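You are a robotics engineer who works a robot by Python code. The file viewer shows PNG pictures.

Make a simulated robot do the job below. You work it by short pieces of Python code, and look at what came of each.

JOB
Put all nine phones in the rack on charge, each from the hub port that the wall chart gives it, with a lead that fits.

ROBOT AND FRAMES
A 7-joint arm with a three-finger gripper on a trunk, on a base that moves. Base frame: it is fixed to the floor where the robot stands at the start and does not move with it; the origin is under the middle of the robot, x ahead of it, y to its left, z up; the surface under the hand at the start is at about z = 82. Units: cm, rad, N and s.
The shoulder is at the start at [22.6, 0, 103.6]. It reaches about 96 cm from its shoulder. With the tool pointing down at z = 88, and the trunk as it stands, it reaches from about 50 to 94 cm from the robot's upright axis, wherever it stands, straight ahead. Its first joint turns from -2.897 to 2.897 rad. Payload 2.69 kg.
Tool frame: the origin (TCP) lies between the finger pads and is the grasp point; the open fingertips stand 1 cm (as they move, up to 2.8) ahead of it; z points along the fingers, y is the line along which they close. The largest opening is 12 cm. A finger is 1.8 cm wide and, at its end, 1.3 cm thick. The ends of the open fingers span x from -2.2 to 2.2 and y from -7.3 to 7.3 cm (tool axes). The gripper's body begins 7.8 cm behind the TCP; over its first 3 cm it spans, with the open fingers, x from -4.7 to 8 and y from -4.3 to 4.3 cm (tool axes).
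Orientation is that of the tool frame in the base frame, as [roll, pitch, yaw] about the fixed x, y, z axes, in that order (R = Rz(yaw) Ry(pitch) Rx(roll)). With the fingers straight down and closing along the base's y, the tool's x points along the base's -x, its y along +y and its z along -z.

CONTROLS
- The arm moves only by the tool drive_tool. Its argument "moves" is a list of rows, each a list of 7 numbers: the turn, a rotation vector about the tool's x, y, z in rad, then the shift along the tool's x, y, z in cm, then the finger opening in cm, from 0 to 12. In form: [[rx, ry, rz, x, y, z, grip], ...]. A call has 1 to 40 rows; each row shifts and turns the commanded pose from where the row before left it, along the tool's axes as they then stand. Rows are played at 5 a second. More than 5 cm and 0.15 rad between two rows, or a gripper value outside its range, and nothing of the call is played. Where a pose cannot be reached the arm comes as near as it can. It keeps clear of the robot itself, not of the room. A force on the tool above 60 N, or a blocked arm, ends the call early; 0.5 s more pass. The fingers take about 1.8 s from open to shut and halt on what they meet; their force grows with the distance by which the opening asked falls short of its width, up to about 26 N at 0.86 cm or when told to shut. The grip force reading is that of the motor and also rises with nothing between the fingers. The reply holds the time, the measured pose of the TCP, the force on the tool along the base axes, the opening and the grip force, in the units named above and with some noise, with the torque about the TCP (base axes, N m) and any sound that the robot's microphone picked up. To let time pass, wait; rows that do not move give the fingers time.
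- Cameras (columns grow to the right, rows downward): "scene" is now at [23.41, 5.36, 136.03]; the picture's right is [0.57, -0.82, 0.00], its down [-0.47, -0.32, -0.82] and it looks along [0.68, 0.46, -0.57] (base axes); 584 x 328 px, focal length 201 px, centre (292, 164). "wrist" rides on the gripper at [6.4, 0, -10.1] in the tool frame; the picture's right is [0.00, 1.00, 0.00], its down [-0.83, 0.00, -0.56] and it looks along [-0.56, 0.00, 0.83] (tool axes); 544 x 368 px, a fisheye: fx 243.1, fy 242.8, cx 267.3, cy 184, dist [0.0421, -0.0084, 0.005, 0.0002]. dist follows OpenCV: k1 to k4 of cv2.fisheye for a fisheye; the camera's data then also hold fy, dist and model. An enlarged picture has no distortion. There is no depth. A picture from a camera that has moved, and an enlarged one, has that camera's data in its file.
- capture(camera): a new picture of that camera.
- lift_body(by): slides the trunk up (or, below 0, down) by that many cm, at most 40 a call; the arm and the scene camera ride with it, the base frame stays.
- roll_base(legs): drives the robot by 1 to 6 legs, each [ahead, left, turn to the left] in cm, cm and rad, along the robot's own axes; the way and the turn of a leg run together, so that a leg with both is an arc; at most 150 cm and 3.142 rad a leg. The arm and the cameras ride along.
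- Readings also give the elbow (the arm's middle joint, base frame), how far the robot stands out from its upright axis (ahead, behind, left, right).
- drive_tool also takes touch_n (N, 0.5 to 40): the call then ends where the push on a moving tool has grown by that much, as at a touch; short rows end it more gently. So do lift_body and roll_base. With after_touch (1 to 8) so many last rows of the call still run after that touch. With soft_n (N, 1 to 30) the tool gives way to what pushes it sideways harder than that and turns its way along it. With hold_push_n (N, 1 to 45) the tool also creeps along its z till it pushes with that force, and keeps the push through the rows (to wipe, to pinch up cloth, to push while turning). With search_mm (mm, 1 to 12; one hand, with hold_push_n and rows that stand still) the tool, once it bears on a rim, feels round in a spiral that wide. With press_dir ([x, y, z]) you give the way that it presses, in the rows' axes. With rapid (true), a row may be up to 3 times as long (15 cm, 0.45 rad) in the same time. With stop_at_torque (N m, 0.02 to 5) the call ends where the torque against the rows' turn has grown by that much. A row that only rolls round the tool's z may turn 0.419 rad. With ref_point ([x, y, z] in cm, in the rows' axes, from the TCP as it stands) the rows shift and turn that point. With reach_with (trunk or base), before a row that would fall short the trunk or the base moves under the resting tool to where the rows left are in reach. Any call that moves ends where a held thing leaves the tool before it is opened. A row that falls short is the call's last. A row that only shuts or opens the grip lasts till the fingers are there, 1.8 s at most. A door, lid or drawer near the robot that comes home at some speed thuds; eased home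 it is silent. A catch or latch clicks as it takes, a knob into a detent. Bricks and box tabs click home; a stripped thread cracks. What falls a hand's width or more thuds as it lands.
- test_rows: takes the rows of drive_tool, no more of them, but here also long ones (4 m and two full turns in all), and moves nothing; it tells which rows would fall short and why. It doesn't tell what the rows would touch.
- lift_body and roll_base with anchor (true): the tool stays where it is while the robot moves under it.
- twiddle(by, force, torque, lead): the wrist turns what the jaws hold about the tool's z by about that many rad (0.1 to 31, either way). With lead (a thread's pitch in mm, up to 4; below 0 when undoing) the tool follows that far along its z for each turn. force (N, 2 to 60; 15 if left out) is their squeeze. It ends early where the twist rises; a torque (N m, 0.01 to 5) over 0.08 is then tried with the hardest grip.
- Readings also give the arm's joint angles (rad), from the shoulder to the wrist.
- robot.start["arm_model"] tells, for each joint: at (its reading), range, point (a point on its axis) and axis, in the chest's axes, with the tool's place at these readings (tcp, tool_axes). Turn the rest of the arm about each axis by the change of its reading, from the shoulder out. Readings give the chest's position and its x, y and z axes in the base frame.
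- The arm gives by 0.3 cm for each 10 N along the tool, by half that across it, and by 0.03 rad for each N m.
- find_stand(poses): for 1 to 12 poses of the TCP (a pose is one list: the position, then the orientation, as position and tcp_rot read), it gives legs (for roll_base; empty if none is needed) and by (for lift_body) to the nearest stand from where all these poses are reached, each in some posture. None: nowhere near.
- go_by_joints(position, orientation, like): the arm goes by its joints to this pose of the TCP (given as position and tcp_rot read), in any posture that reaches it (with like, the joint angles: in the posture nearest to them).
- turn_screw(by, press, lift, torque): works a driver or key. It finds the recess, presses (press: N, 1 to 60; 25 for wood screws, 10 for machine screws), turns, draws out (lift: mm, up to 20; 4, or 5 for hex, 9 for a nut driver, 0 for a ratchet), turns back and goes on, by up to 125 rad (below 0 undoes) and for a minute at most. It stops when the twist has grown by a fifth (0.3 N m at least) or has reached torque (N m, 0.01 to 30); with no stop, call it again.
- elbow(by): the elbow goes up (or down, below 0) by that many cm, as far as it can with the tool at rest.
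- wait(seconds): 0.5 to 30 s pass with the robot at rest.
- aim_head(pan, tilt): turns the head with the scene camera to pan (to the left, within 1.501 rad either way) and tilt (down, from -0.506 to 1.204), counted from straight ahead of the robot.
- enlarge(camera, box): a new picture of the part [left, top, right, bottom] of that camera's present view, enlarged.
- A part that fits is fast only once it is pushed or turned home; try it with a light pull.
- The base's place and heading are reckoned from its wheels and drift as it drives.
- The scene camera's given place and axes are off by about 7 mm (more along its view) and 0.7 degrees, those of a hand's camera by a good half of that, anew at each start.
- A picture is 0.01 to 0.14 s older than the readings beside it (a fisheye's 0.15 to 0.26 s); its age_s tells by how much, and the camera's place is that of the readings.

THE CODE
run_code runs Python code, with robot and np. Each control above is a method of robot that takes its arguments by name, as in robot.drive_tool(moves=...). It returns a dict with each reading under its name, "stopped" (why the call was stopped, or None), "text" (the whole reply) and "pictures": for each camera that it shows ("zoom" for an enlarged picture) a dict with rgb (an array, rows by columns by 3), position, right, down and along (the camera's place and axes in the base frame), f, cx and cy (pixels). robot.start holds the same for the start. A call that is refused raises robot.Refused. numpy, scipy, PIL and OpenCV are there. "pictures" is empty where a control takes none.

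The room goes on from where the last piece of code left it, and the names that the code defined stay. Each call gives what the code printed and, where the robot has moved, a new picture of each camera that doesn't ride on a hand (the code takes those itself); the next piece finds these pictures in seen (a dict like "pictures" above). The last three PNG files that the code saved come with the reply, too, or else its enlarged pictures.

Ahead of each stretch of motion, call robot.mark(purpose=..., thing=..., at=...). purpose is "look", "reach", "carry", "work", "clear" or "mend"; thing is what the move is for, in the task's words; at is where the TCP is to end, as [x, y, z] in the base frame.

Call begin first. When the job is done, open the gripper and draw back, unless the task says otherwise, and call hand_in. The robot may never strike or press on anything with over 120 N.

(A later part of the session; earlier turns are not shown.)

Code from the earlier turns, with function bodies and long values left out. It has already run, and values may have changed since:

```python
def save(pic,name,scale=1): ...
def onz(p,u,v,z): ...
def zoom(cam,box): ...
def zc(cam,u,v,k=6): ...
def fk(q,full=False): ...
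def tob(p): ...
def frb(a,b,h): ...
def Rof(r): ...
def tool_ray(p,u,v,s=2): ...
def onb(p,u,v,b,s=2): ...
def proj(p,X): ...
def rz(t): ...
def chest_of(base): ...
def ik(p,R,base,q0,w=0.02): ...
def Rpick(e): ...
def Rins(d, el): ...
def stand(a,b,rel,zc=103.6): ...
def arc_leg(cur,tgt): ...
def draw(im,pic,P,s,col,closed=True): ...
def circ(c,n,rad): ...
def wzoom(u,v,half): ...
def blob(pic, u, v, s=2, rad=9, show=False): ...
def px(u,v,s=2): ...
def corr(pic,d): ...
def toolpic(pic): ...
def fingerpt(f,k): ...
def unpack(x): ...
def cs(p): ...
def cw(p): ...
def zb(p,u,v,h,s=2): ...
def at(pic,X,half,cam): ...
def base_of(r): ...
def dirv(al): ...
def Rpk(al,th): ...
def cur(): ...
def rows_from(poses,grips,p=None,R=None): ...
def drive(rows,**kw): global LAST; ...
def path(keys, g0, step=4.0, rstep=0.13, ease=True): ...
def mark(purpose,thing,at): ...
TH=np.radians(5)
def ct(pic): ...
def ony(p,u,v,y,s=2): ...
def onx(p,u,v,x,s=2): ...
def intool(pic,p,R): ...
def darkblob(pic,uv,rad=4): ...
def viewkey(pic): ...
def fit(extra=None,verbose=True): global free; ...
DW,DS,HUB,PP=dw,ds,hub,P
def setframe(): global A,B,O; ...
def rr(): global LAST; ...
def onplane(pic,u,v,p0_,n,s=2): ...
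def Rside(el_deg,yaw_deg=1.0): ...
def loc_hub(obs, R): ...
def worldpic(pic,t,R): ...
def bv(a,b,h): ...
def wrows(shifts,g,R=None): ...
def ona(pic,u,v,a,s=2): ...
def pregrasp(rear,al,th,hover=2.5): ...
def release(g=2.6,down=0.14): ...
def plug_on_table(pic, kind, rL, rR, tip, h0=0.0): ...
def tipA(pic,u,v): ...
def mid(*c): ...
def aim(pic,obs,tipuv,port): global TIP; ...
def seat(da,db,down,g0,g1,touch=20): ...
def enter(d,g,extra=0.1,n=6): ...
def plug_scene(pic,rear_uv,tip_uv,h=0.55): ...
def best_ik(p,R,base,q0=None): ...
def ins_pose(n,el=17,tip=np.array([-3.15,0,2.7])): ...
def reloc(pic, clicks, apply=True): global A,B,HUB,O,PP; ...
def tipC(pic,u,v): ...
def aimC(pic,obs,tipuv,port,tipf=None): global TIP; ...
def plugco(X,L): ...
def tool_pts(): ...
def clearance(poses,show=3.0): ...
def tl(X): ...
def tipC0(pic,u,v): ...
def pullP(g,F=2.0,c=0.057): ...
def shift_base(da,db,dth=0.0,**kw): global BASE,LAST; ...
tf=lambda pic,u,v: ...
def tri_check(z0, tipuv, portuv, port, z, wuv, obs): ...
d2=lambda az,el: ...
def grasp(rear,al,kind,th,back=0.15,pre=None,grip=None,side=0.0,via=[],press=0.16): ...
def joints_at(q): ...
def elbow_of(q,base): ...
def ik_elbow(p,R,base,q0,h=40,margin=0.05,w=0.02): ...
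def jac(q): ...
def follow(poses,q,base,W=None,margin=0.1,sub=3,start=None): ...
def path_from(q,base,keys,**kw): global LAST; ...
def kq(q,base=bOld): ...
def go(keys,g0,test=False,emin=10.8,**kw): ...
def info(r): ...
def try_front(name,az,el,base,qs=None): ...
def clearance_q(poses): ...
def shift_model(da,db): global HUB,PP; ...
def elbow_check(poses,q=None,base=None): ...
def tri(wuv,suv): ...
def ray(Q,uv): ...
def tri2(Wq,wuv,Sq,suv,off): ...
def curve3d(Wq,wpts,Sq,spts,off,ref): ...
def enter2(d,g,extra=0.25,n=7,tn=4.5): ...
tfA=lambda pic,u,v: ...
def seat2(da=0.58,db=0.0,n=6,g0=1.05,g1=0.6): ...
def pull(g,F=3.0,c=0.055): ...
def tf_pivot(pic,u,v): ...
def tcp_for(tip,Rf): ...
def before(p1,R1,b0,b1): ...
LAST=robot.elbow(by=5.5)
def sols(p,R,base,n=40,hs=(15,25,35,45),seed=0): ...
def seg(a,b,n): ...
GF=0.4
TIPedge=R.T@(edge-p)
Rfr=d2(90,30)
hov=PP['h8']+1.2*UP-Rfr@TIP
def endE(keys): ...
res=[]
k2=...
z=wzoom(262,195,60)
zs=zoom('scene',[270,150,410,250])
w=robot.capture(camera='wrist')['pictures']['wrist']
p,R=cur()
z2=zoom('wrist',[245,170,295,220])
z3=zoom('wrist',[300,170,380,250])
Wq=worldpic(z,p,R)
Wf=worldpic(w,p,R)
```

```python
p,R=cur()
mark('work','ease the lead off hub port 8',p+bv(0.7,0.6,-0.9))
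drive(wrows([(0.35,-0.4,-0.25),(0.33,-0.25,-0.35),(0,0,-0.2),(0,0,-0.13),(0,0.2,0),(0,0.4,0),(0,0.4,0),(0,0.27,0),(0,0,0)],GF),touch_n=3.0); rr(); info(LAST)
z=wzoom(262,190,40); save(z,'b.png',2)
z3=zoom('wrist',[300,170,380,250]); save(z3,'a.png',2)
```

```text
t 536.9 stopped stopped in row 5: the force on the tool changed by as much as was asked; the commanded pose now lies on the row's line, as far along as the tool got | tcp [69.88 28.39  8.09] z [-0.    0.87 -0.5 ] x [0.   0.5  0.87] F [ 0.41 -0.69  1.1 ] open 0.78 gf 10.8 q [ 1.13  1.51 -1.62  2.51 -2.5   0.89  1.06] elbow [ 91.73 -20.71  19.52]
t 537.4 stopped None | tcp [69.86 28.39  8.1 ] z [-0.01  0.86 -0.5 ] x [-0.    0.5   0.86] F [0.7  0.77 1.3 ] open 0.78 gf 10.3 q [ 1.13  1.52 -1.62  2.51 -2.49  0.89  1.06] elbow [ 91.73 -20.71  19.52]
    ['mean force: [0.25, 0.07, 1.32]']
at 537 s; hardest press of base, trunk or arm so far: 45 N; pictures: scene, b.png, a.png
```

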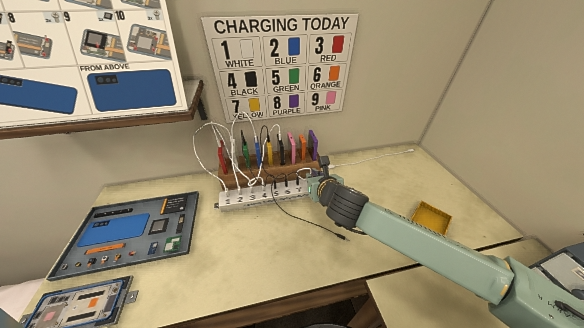

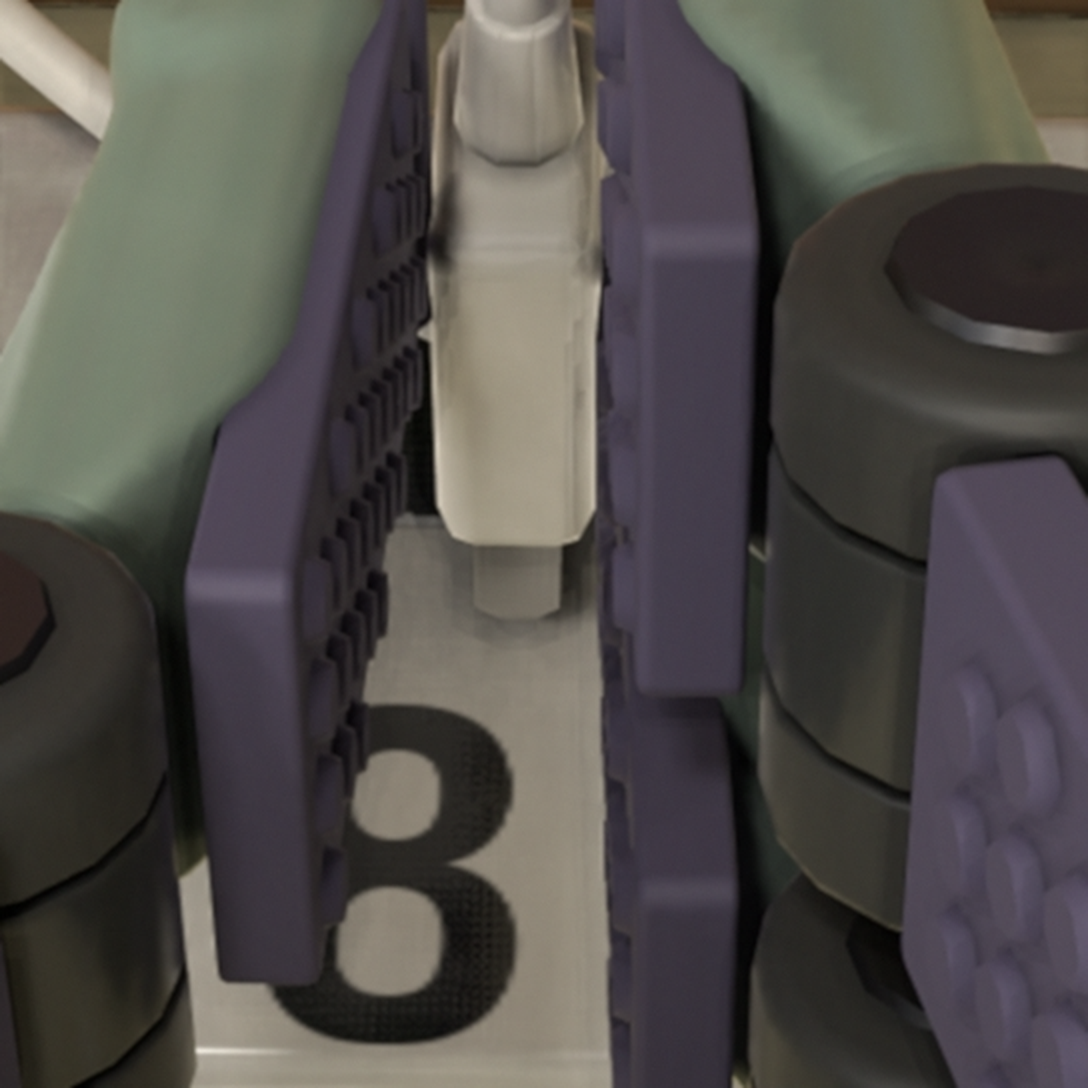

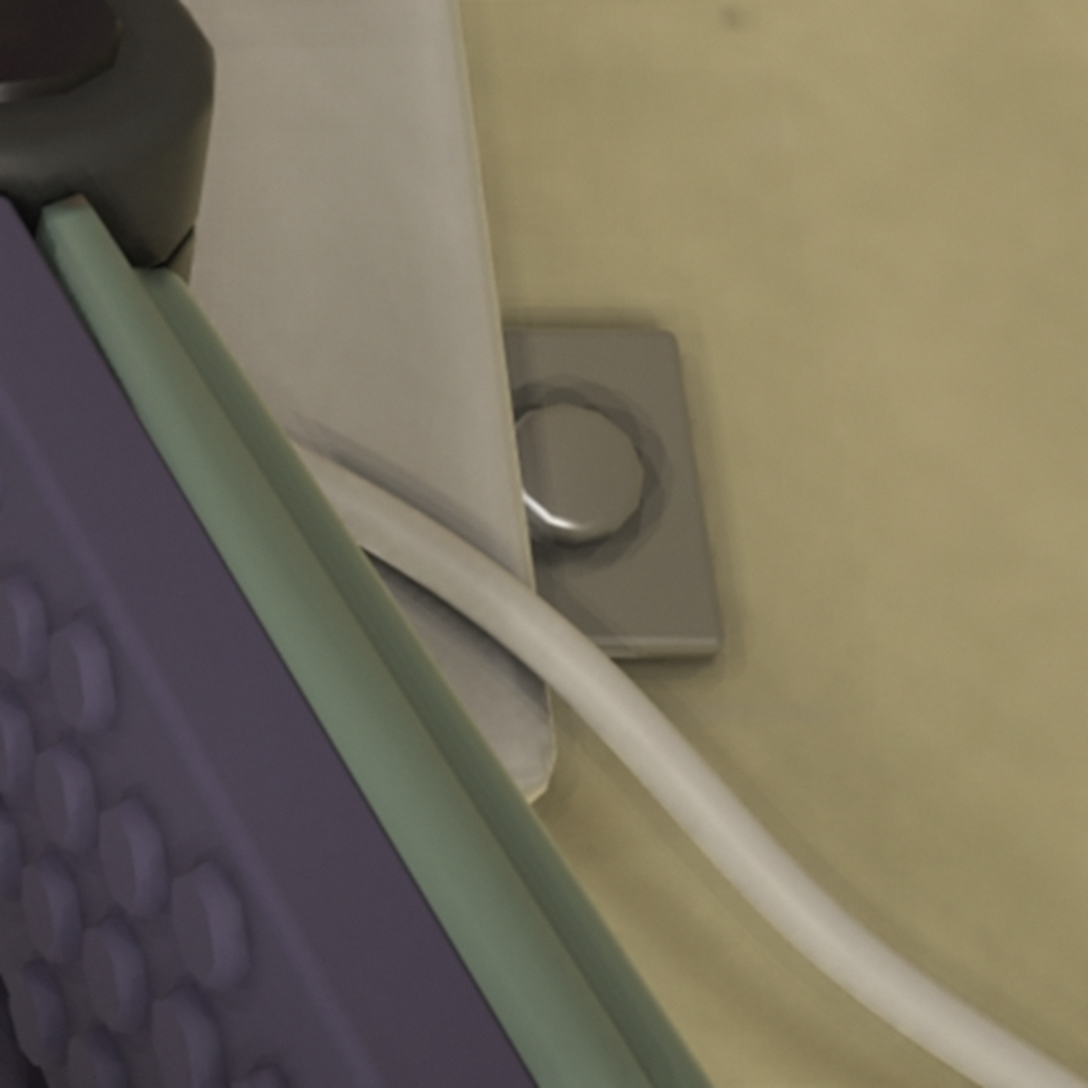

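```python
drive(wrows([(0,0,0.16),(0,0.25,0),(0,0.4,0),(0,0.4,0),(0,0.3,0),(0,0,0)],GF),touch_n=3.5); rr(); info(LAST)
z=wzoom(262,190,40); save(z,'b.png',2)
z3=zoom('wrist',[300,170,380,250]); save(z3,'a.png',2)
```

```text
t 538.8 stopped None | tcp [69.88 29.92  8.49] z [-0.01  0.86 -0.5 ] x [-0.    0.5   0.86] F [ 0.41 -0.1  -0.5 ] open 0.78 gf 10.5 q [ 1.08  1.52 -1.6   2.47 -2.48  0.9   1.05] elbow [ 91.84 -19.34  19.61]
t 539.3 stopped None | tcp [69.9 29.9  8.5] z [-0.01  0.86 -0.5 ] x [-0.    0.5   0.86] F [ 0.45  0.03 -0.2 ] open 0.78 gf 10.2 q [ 1.08  1.52 -1.6   2.47 -2.48  0.9   1.05] elbow [ 91.84 -19.34  19.61]
    ['mean force: [-0.28, 0.0, 0.05]']
at 539 s; hardest press of base, trunk or arm so far: 45 N; pictures: scene, b.png, a.png
```

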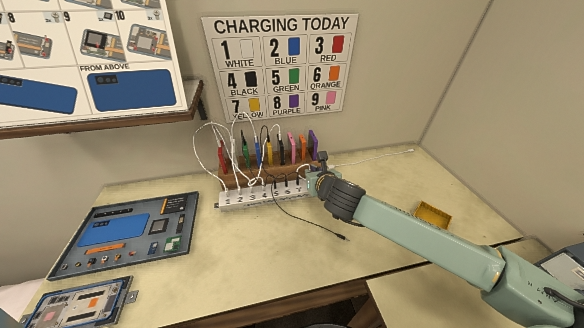

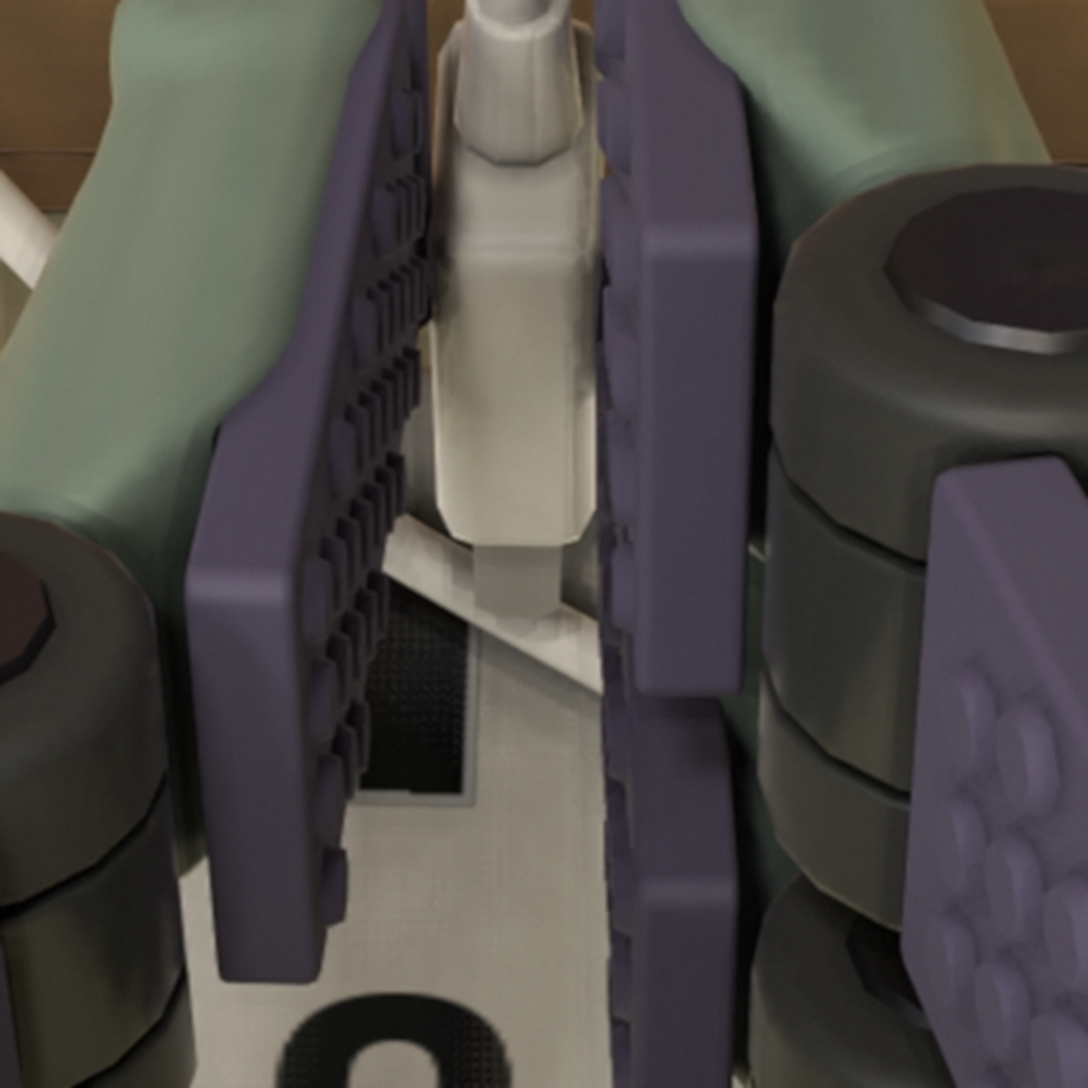

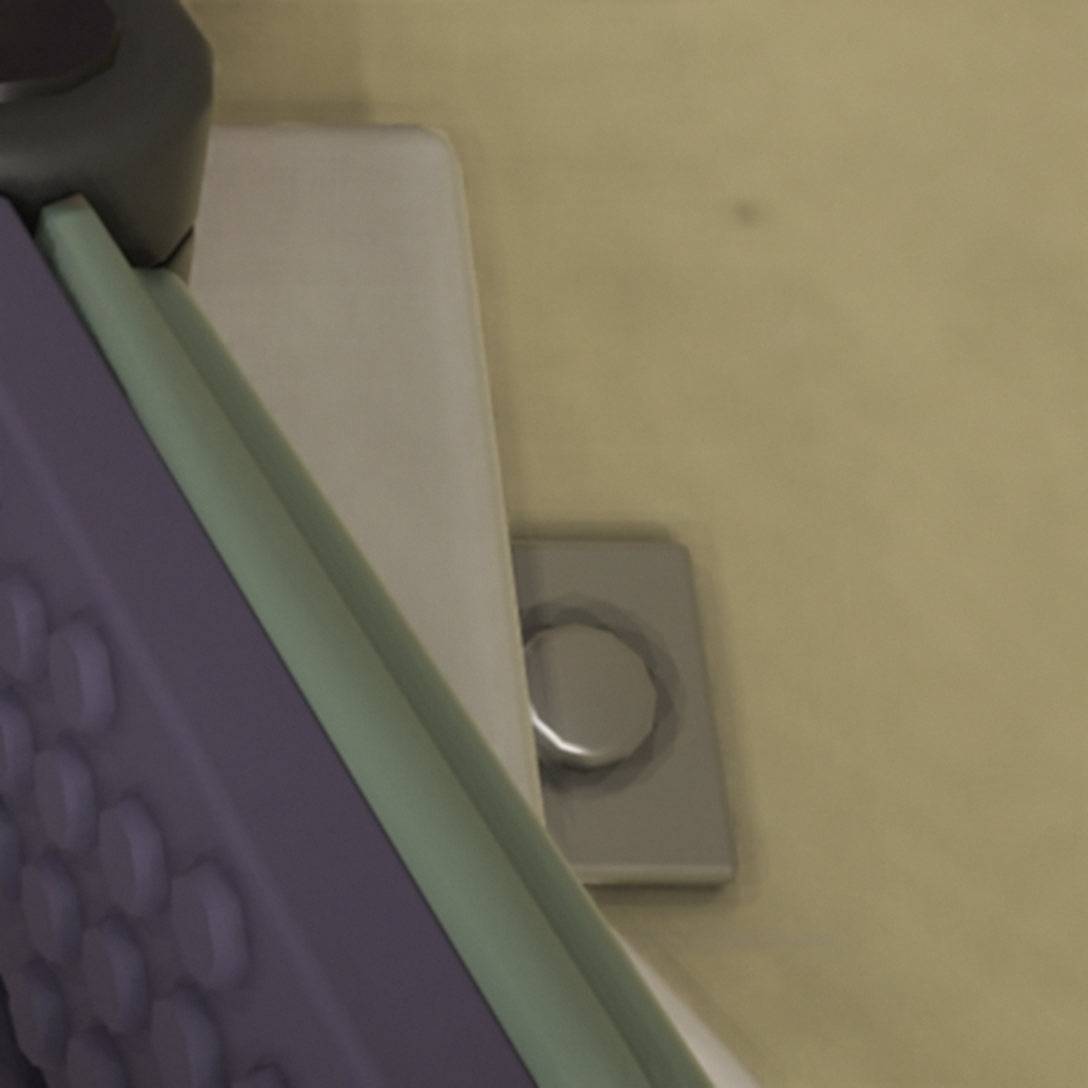

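```python
rows=wrows([(0,-0.7,0.03),(0,-0.7,-0.03),(0,-0.15,-0.1)]+[(0,0,-0.1)]*7+[(0,0.1,-0.06),(0,0.35,0),(0,0.4,0),(0,0.4,0),(0,0.25,0),(0,0,0)],GF)
drive(rows,touch_n=1.8,after_touch=6); rr(); info(LAST)
z=wzoom(262,190,40); save(z,'b.png',2)
z3=zoom('wrist',[300,170,380,250]); save(z3,'a.png',2)
```

```text
t 543.1 stopped None | tcp [69.72 29.73  8.15] z [-0.01  0.86 -0.5 ] x [-0.    0.5   0.86] F [ 0.02 -0.81  0.6 ] open 0.78 gf 10.2 q [ 1.08  1.51 -1.61  2.47 -2.49  0.89  1.05] elbow [ 91.86 -19.37  19.6 ]
    ['a touch in row 8; it went on from row 11']
t 543.6 stopped None | tcp [69.71 29.72  8.16] z [-0.    0.86 -0.5 ] x [0.   0.5  0.86] F [-0.74 -0.33 -0.3 ] open 0.78 gf 10.5 q [ 1.08  1.51 -1.61  2.47 -2.49  0.9   1.05] elbow [ 91.86 -19.37  19.6 ]
    ['mean force: [-0.2, -0.2, 1.13]']
at 544 s; hardest press of base, trunk or arm so far: 45 N; pictures: scene, b.png, a.png
```

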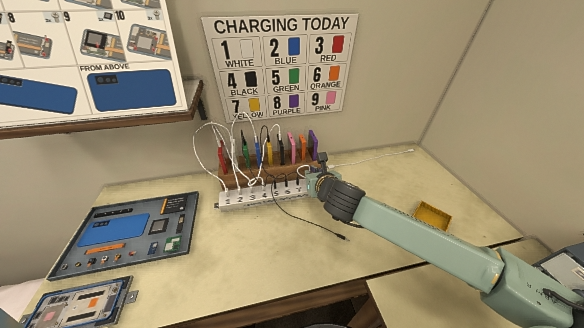

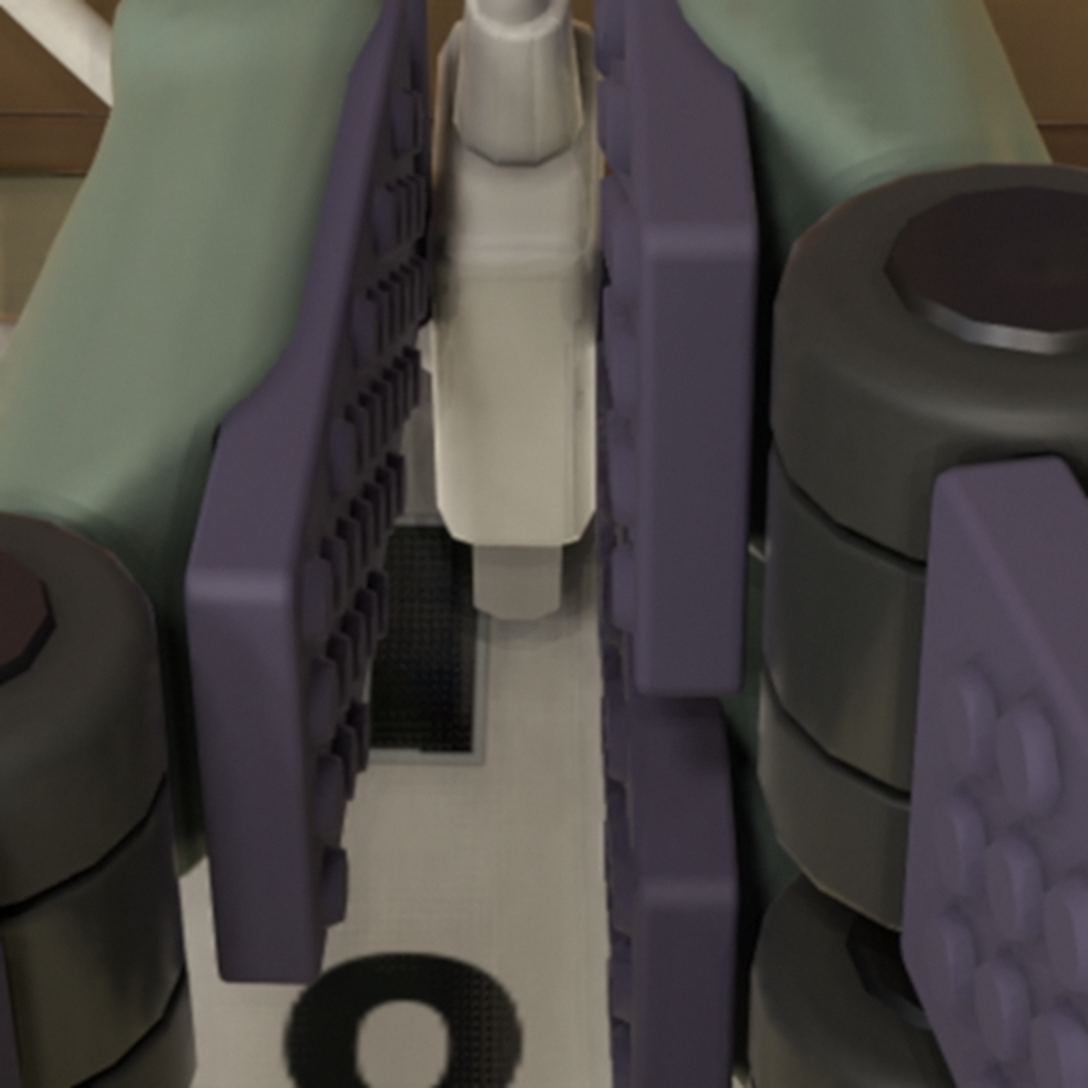

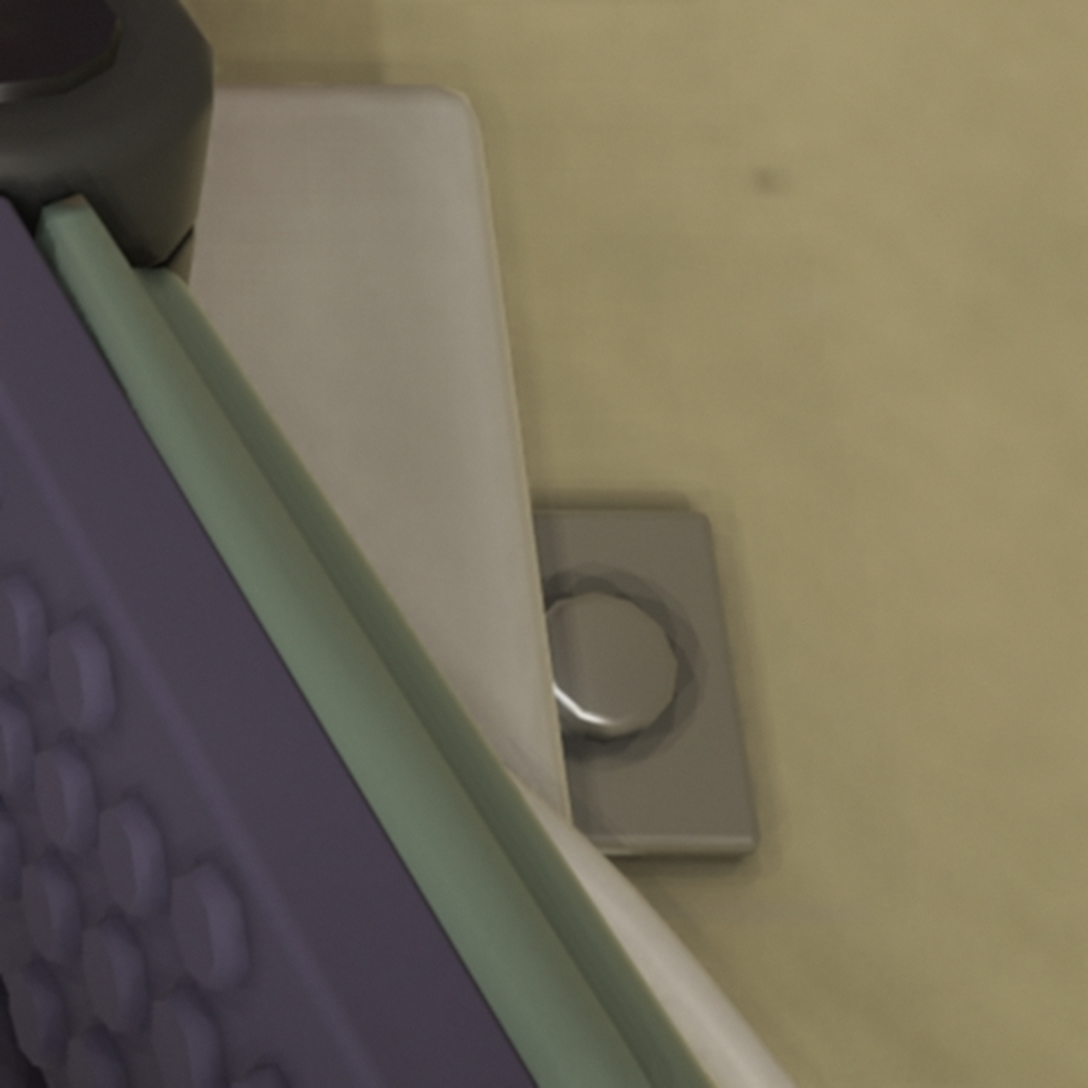

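```python
p,R=cur(); mark('work','white lead plug into hub port 8',p+bv(-0.48,-1.15,-1.1))
drive(wrows([(-0.05,-0.1,0.15),(-0.25,-0.33,0.0),(-0.18,-0.2,0),(0,0,0)],GF)); rr(); info(LAST)
z=wzoom(262,195,28); save(z,'b.png',2)
```

```text
t 544.7 stopped None | tcp [69.42 29.25  8.29] z [-0.    0.86 -0.5 ] x [0.   0.5  0.86] F [ 0.05 -0.09 -0.6 ] open 0.78 gf 9.9 q [ 1.09  1.51 -1.61  2.5  -2.49  0.91  1.06] elbow [ 91.85 -19.78  19.35]
t 545.2 stopped None | tcp [69.42 29.25  8.28] z [-0.    0.86 -0.5 ] x [0.   0.5  0.86] F [-0.17 -0.69 -0.3 ] open 0.78 gf 10.6 q [ 1.09  1.51 -1.61  2.49 -2.49  0.91  1.06] elbow [ 91.85 -19.78  19.35]
    ['mean force: [0.19, -0.06, -0.18]']
at 545 s; hardest press of base, trunk or arm so far: 45 N; pictures: scene, b.png
```

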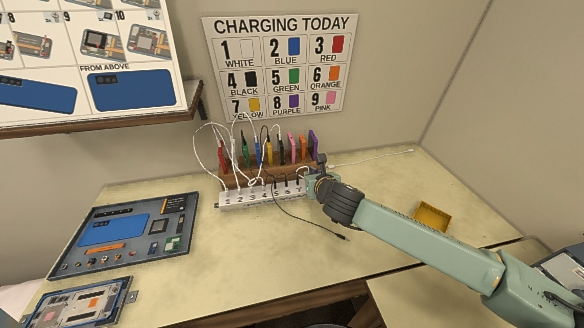

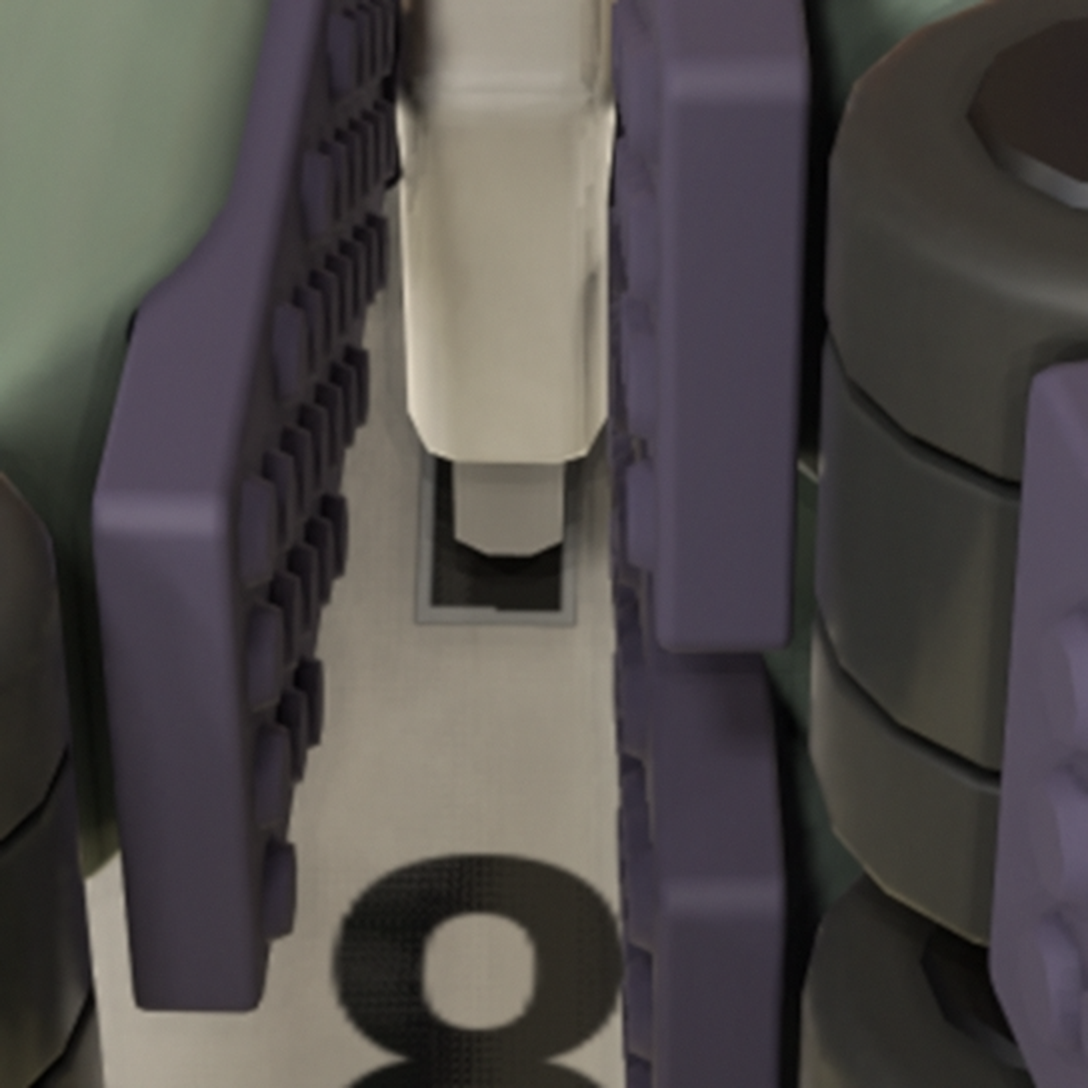

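```python
drive(wrows([(-0.045,-0.03,-0.03)]+[(0,-0.012,-0.12)]*6+[(0,0,0)],GF),touch_n=4.5); rr(); info(LAST)
z=wzoom(262,195,28); save(z,'b.png',2)
```

```text
t 547.4 stopped stopped in row 8: the force on the tool changed by as much as was asked; the commanded pose now lies on the row's line, as far along as the tool got | tcp [69.42 29.04  7.82] z [-0.    0.87 -0.5 ] x [0.   0.5  0.87] F [-0.16  0.84  1.6 ] open 0.84 gf 10.3 q [ 1.1   1.49 -1.63  2.5  -2.52  0.91  1.06] elbow [ 91.66 -20.08  18.64]
t 547.9 stopped None | tcp [69.42 29.04  7.82] z [-0.    0.87 -0.5 ] x [0.   0.5  0.87] F [-0.96 -0.34 -0.2 ] open 0.84 gf 10.4 q [ 1.1   1.49 -1.62  2.5  -2.52  0.91  1.06] elbow [ 91.66 -20.08  18.64]
    ['mean force: [-0.04, 0.53, 0.4]']
at 548 s; hardest press of base, trunk or arm so far: 45 N; pictures: scene, b.png
```

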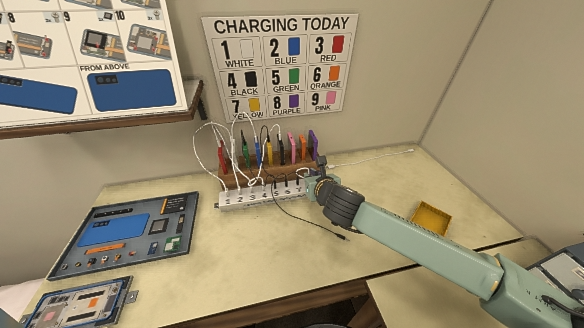

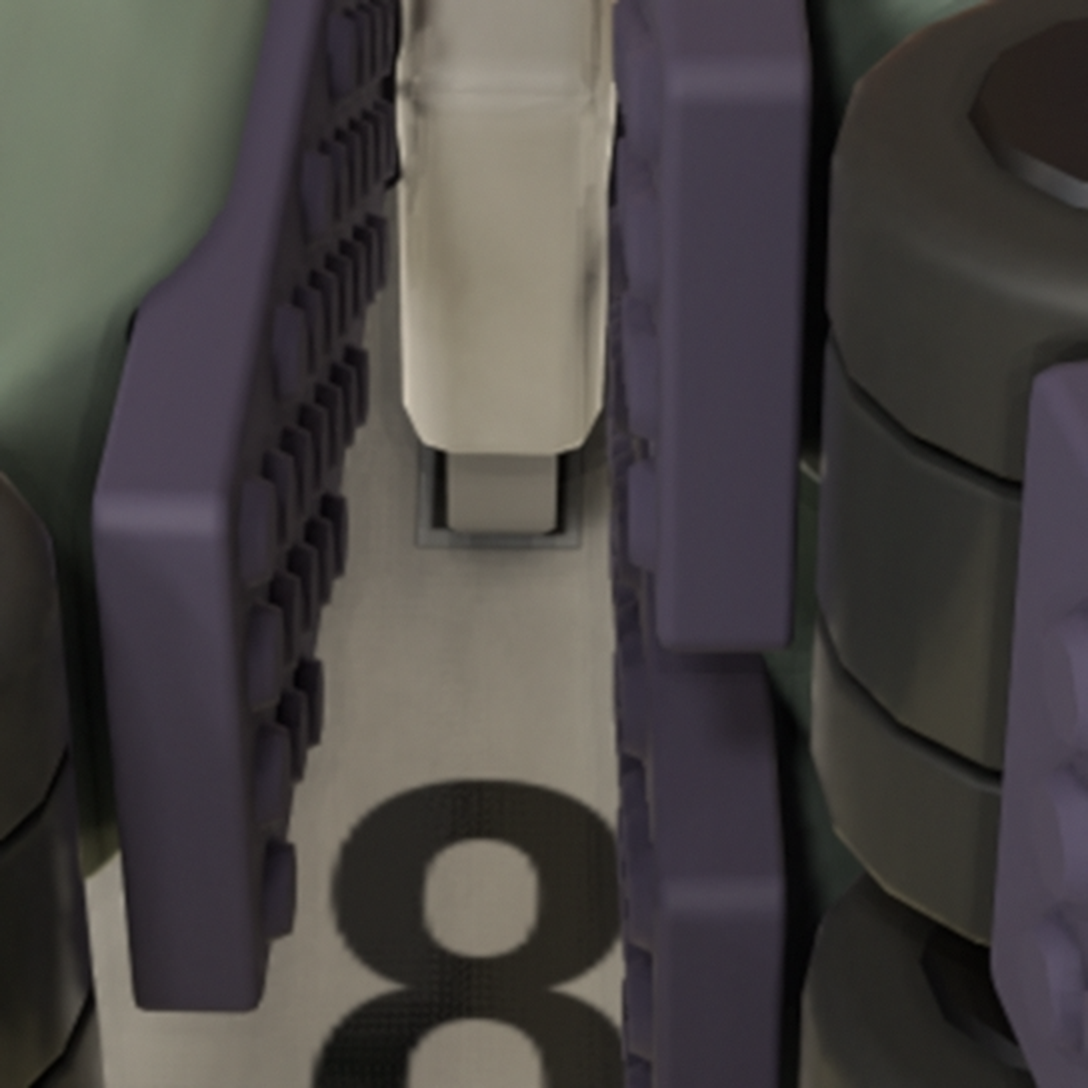

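```python
rows=wrows([(0,-0.04,-0.14),(0,-0.12,-0.1),(0,-0.14,-0.08),(0,-0.13,-0.08)],GF)+wrows([(0,0,-0.05)]+[(0,0,-0.15)]*6+[(0,0,0)],0.05)
drive(rows,touch_n=15); rr(); info(LAST)
z=wzoom(262,190,32); save(z,'b.png',2)
```

```text
t 555.5 stopped None | tcp [69.29 28.52  7.2 ] z [-0.    0.87 -0.49] x [-0.    0.49  0.87] F [-0.03 -2.47 11.3 ] open 0.81 gf 11.5 q [ 1.12  1.47 -1.65  2.51 -2.56  0.9   1.05] elbow [ 91.66 -20.2   17.67]
t 556.0 stopped None | tcp [69.29 28.51  7.19] z [-0.    0.87 -0.49] x [-0.    0.49  0.87] F [ 0.74 -2.59 10.8 ] open 0.81 gf 10.6 q [ 1.12  1.47 -1.65  2.51 -2.55  0.9   1.05] elbow [ 91.66 -20.2   17.67]
    ['mean force: [-1.05, -2.6, 11.71]']
at 556 s; hardest press of base, trunk or arm so far: 45 N; pictures: scene, b.png
```

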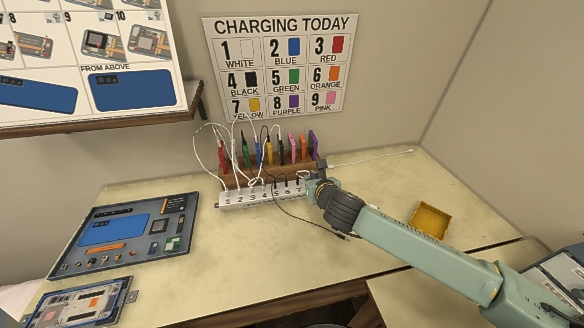

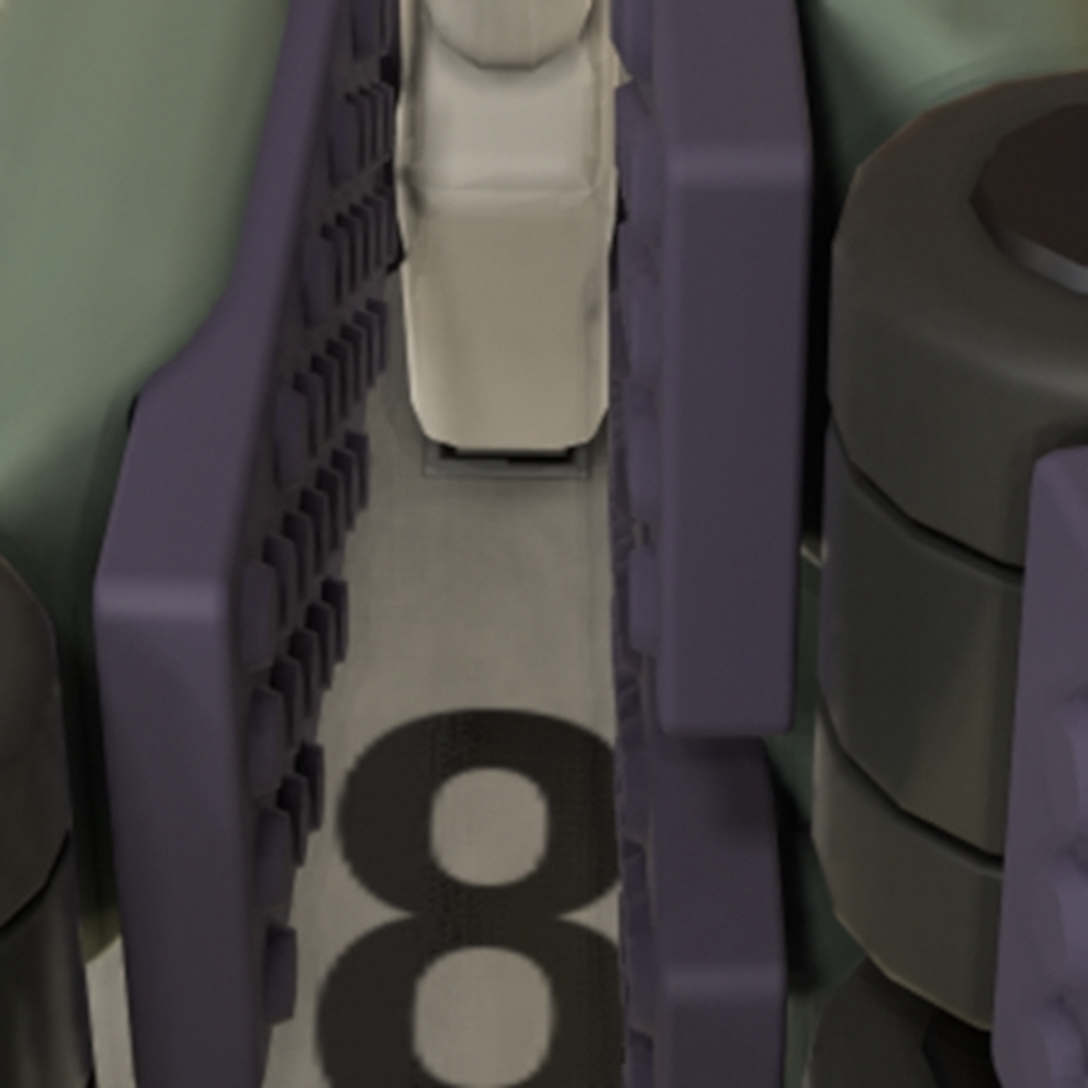

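```python
rows=wrows([(0,-0.1,0.0),(-0.02,-0.08,-0.06),(0,0,-0.1),(0,0,-0.1),(0,0,-0.1),(0,0,-0.1),(0,0,0)],0.05)
drive(rows,touch_n=6); rr(); info(LAST)
z=wzoom(262,190,32); save(z,'b.png',2)
```

```text
t 557.6 stopped None | tcp [69.21 28.34  6.75] z [-0.    0.87 -0.49] x [-0.    0.49  0.87] F [ 0.45 -2.3  12.  ] open 0.81 gf 10.9 q [ 1.13  1.45 -1.67  2.52 -2.57  0.9   1.05] elbow [ 91.45 -20.82  17.12]
    ['heard: snap']
t 558.1 stopped None | tcp [69.21 28.35  6.74] z [-0.    0.87 -0.48] x [-0.    0.48  0.87] F [-0.36 -1.15 12.  ] open 0.81 gf 10.5 q [ 1.13  1.45 -1.67  2.52 -2.58  0.9   1.05] elbow [ 91.16 -20.78  17.16]
    ['mean force: [-1.15, -1.23, 12.29]']
at 558 s; hardest press of base, trunk or arm so far: 45 N; pictures: scene, b.png
```

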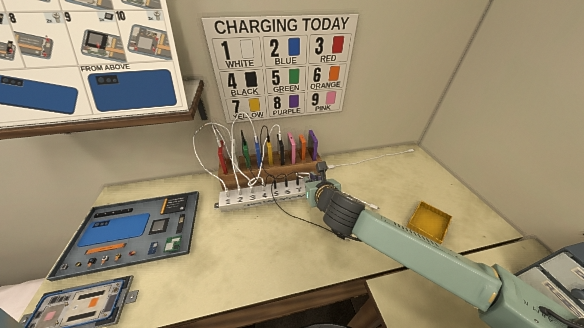

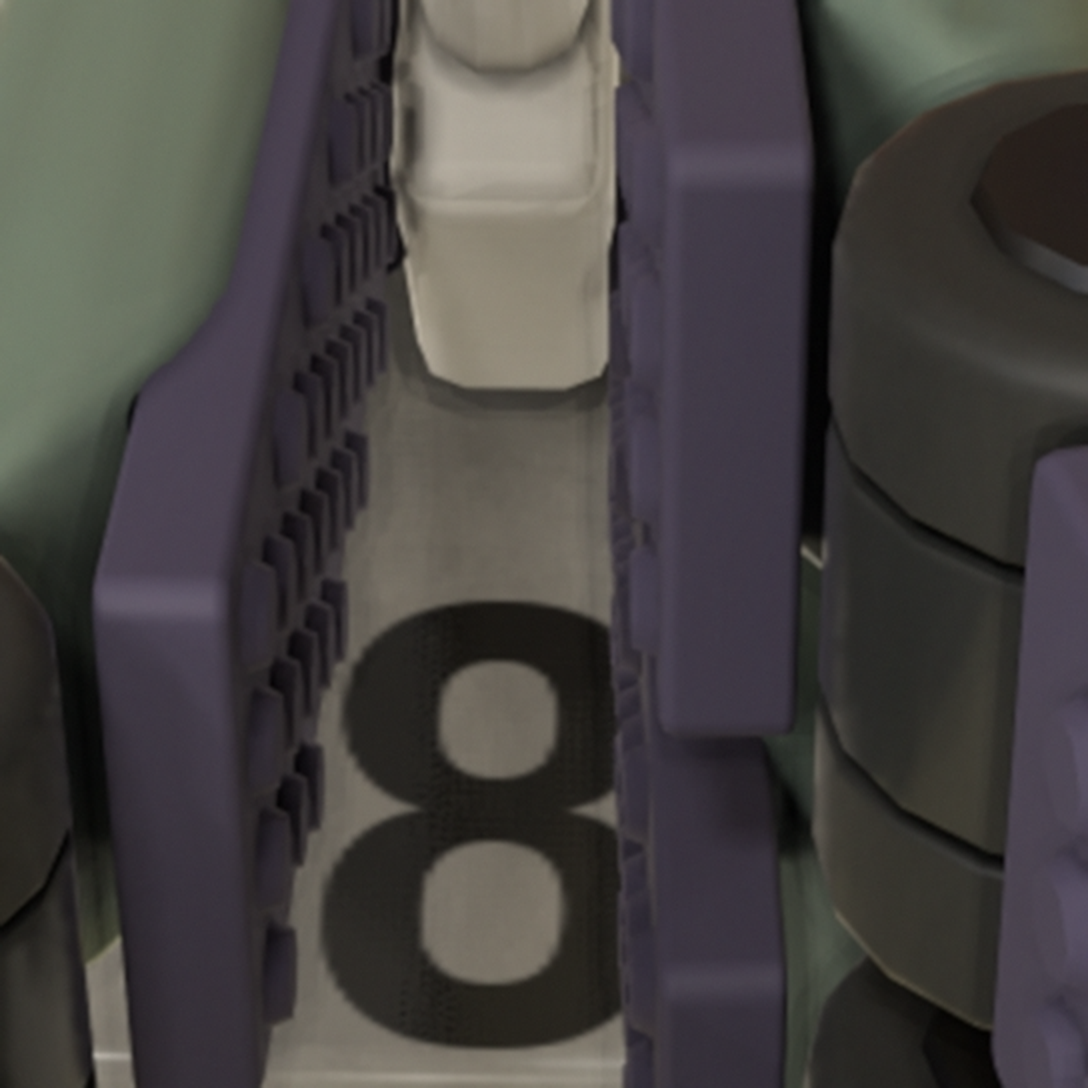

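```python
pull(0.05); z=wzoom(262,190,32); save(z,'b.png',2)
release(1.7,0.14); rr()
zs=zoom('scene',[320,153,356,176]); save(zs,'a.png',2)
w=robot.capture(camera='wrist')['pictures']['wrist']; save(w,'c.png',2)
```

```text
t 558.9 stopped None | tcp [69.31 28.45  6.86] z [-0.    0.86 -0.5 ] x [0.   0.5  0.86] F [-0.19  0.12 -6.5 ] open 0.81 gf 10.9 q [ 1.11  1.47 -1.65  2.51 -2.53  0.91  1.05] elbow [ 91.3  -20.47  17.89]
    ['mean force: [-0.54, 0.08, -5.98]']
t 559.6 stopped None | tcp [69.47 28.33  6.84] z [-0.    0.87 -0.5 ] x [-0.    0.5   0.87] F [-0.29  0.29 -0.2 ] open 1.65 gf 0.1 q [ 1.12  1.46 -1.65  2.52 -2.55  0.91  1.04] elbow [ 91.67 -20.8   17.52]
at 560 s; hardest press of base, trunk or arm so far: 45 N; pictures: scene, b.png, a.png, c.png
```

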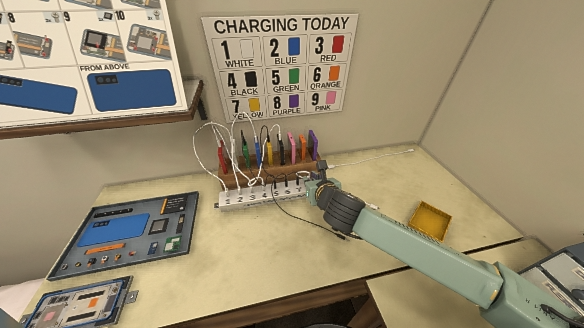

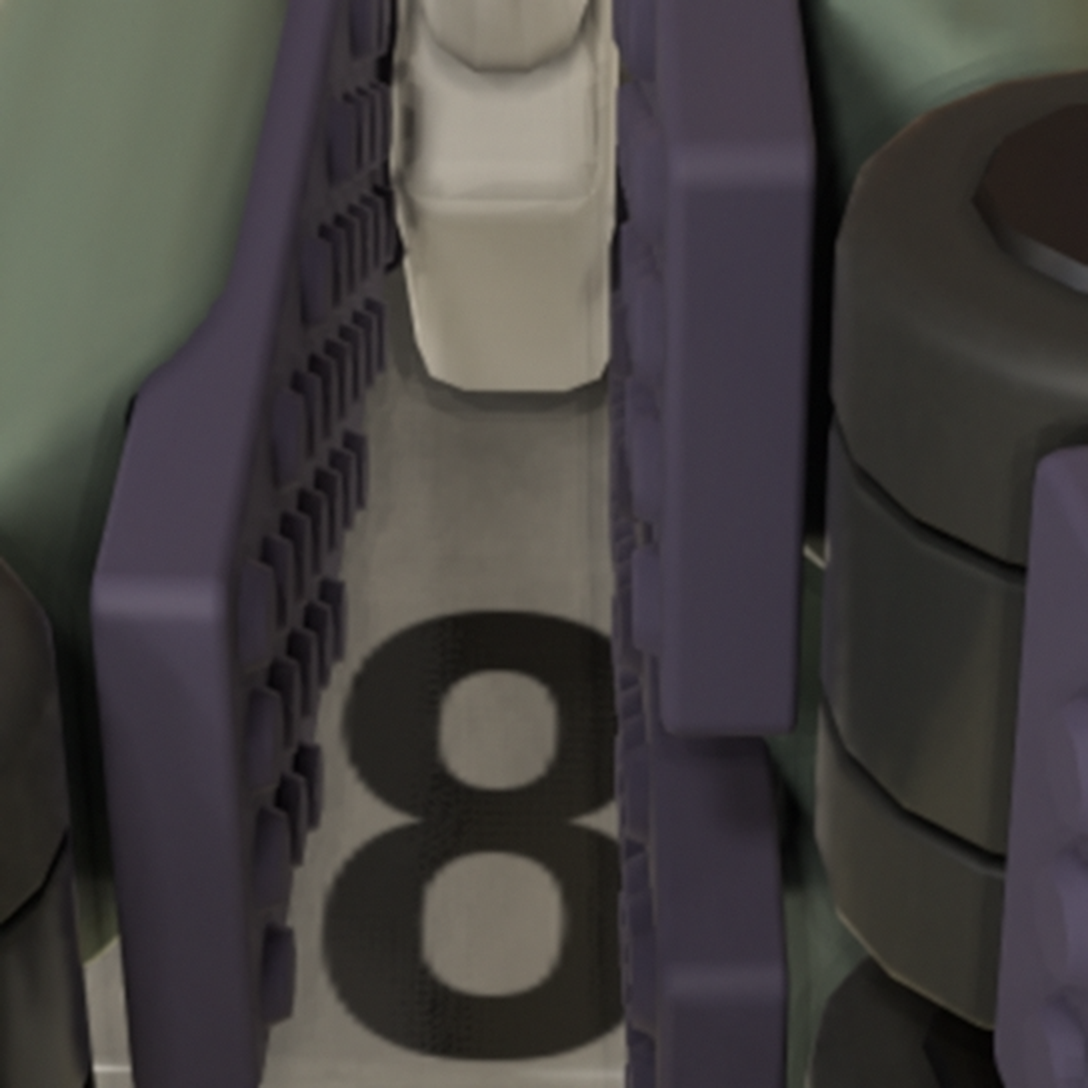

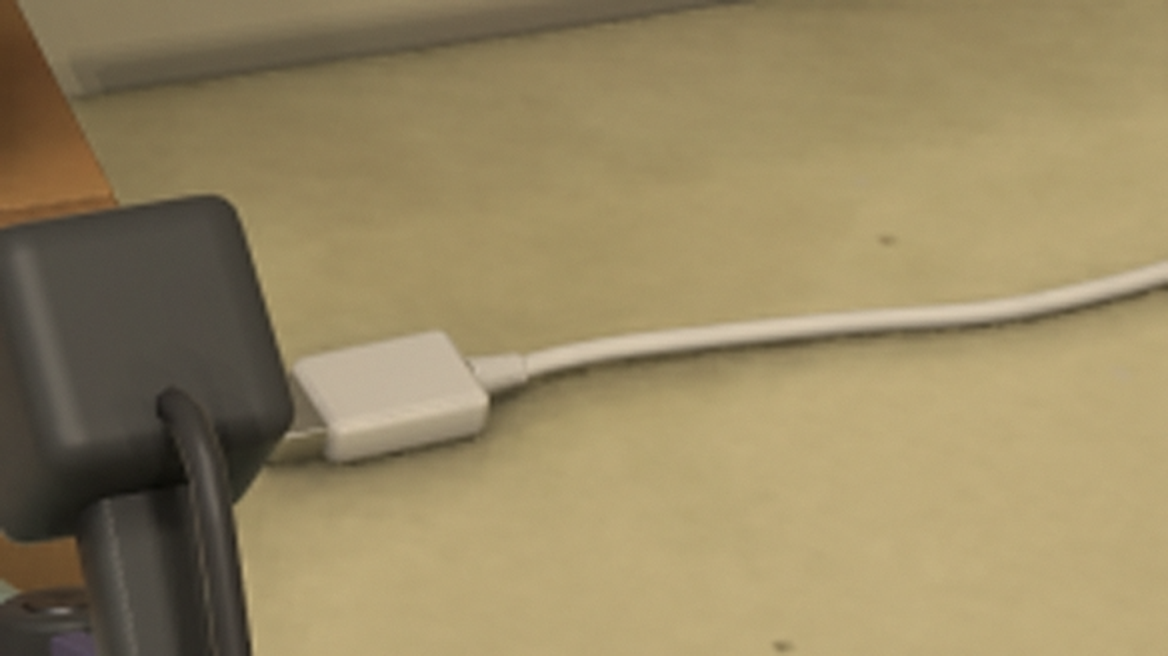

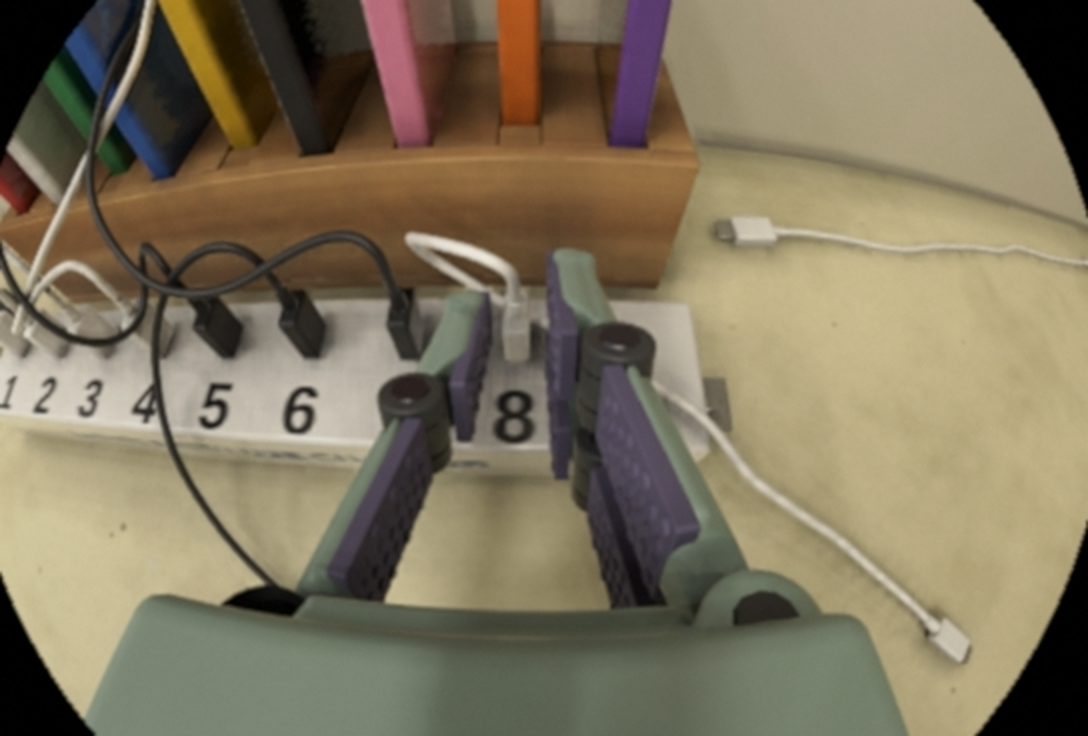

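```python
rear6w,al6w=plug_scene(zs,(466,365),(312,395),0.78)
al6w=np.radians(178.5)
pg,Rg=pregrasp(rear6w,al6w,TH,2.5)
p,R=cur()
keys=[(p+bv(0.2,-0.5,3.6),d2(89,36),1.9),(frb(77,30,15),d2(58,62),2.3),(pg+bv(-0.3,-1.5,5.0),d2(10,90),2.3),(pg,Rg,2.3)]
rows=go(keys,1.7,test=True,rstep=0.145)
```

```text
rear [82.34 39.53  0.78] tip [80.15 39.56  0.63] len 2.19 az 179.2
clearance {'wall': (2.9, 15), 'hub': (2.0, 0), 'table': (2.5, 15)} of 16
 elbow min h 20.8 (row 0) max a 92 end [85.06  3.35 26.77] q [ 0.42  1.71 -1.58  1.16 -1.35  1.6   1.71] min limit gap [1.75 0.27 0.98 0.05 0.46 0.35 1.3 ] err 0.01
 elbow min h 20.8 (row 0) max a 92 end [85.13  3.39 26.14] q [ 0.42  1.69 -1.55  1.16 -1.38  1.62  1.71] min limit gap [1.75 0.3  0.99 0.05 0.46 0.33 1.29] err 0.01
16 rows; test: every row is in reach
at 560 s; hardest press of base, trunk or arm so far: 45 N; pictures: scene
```

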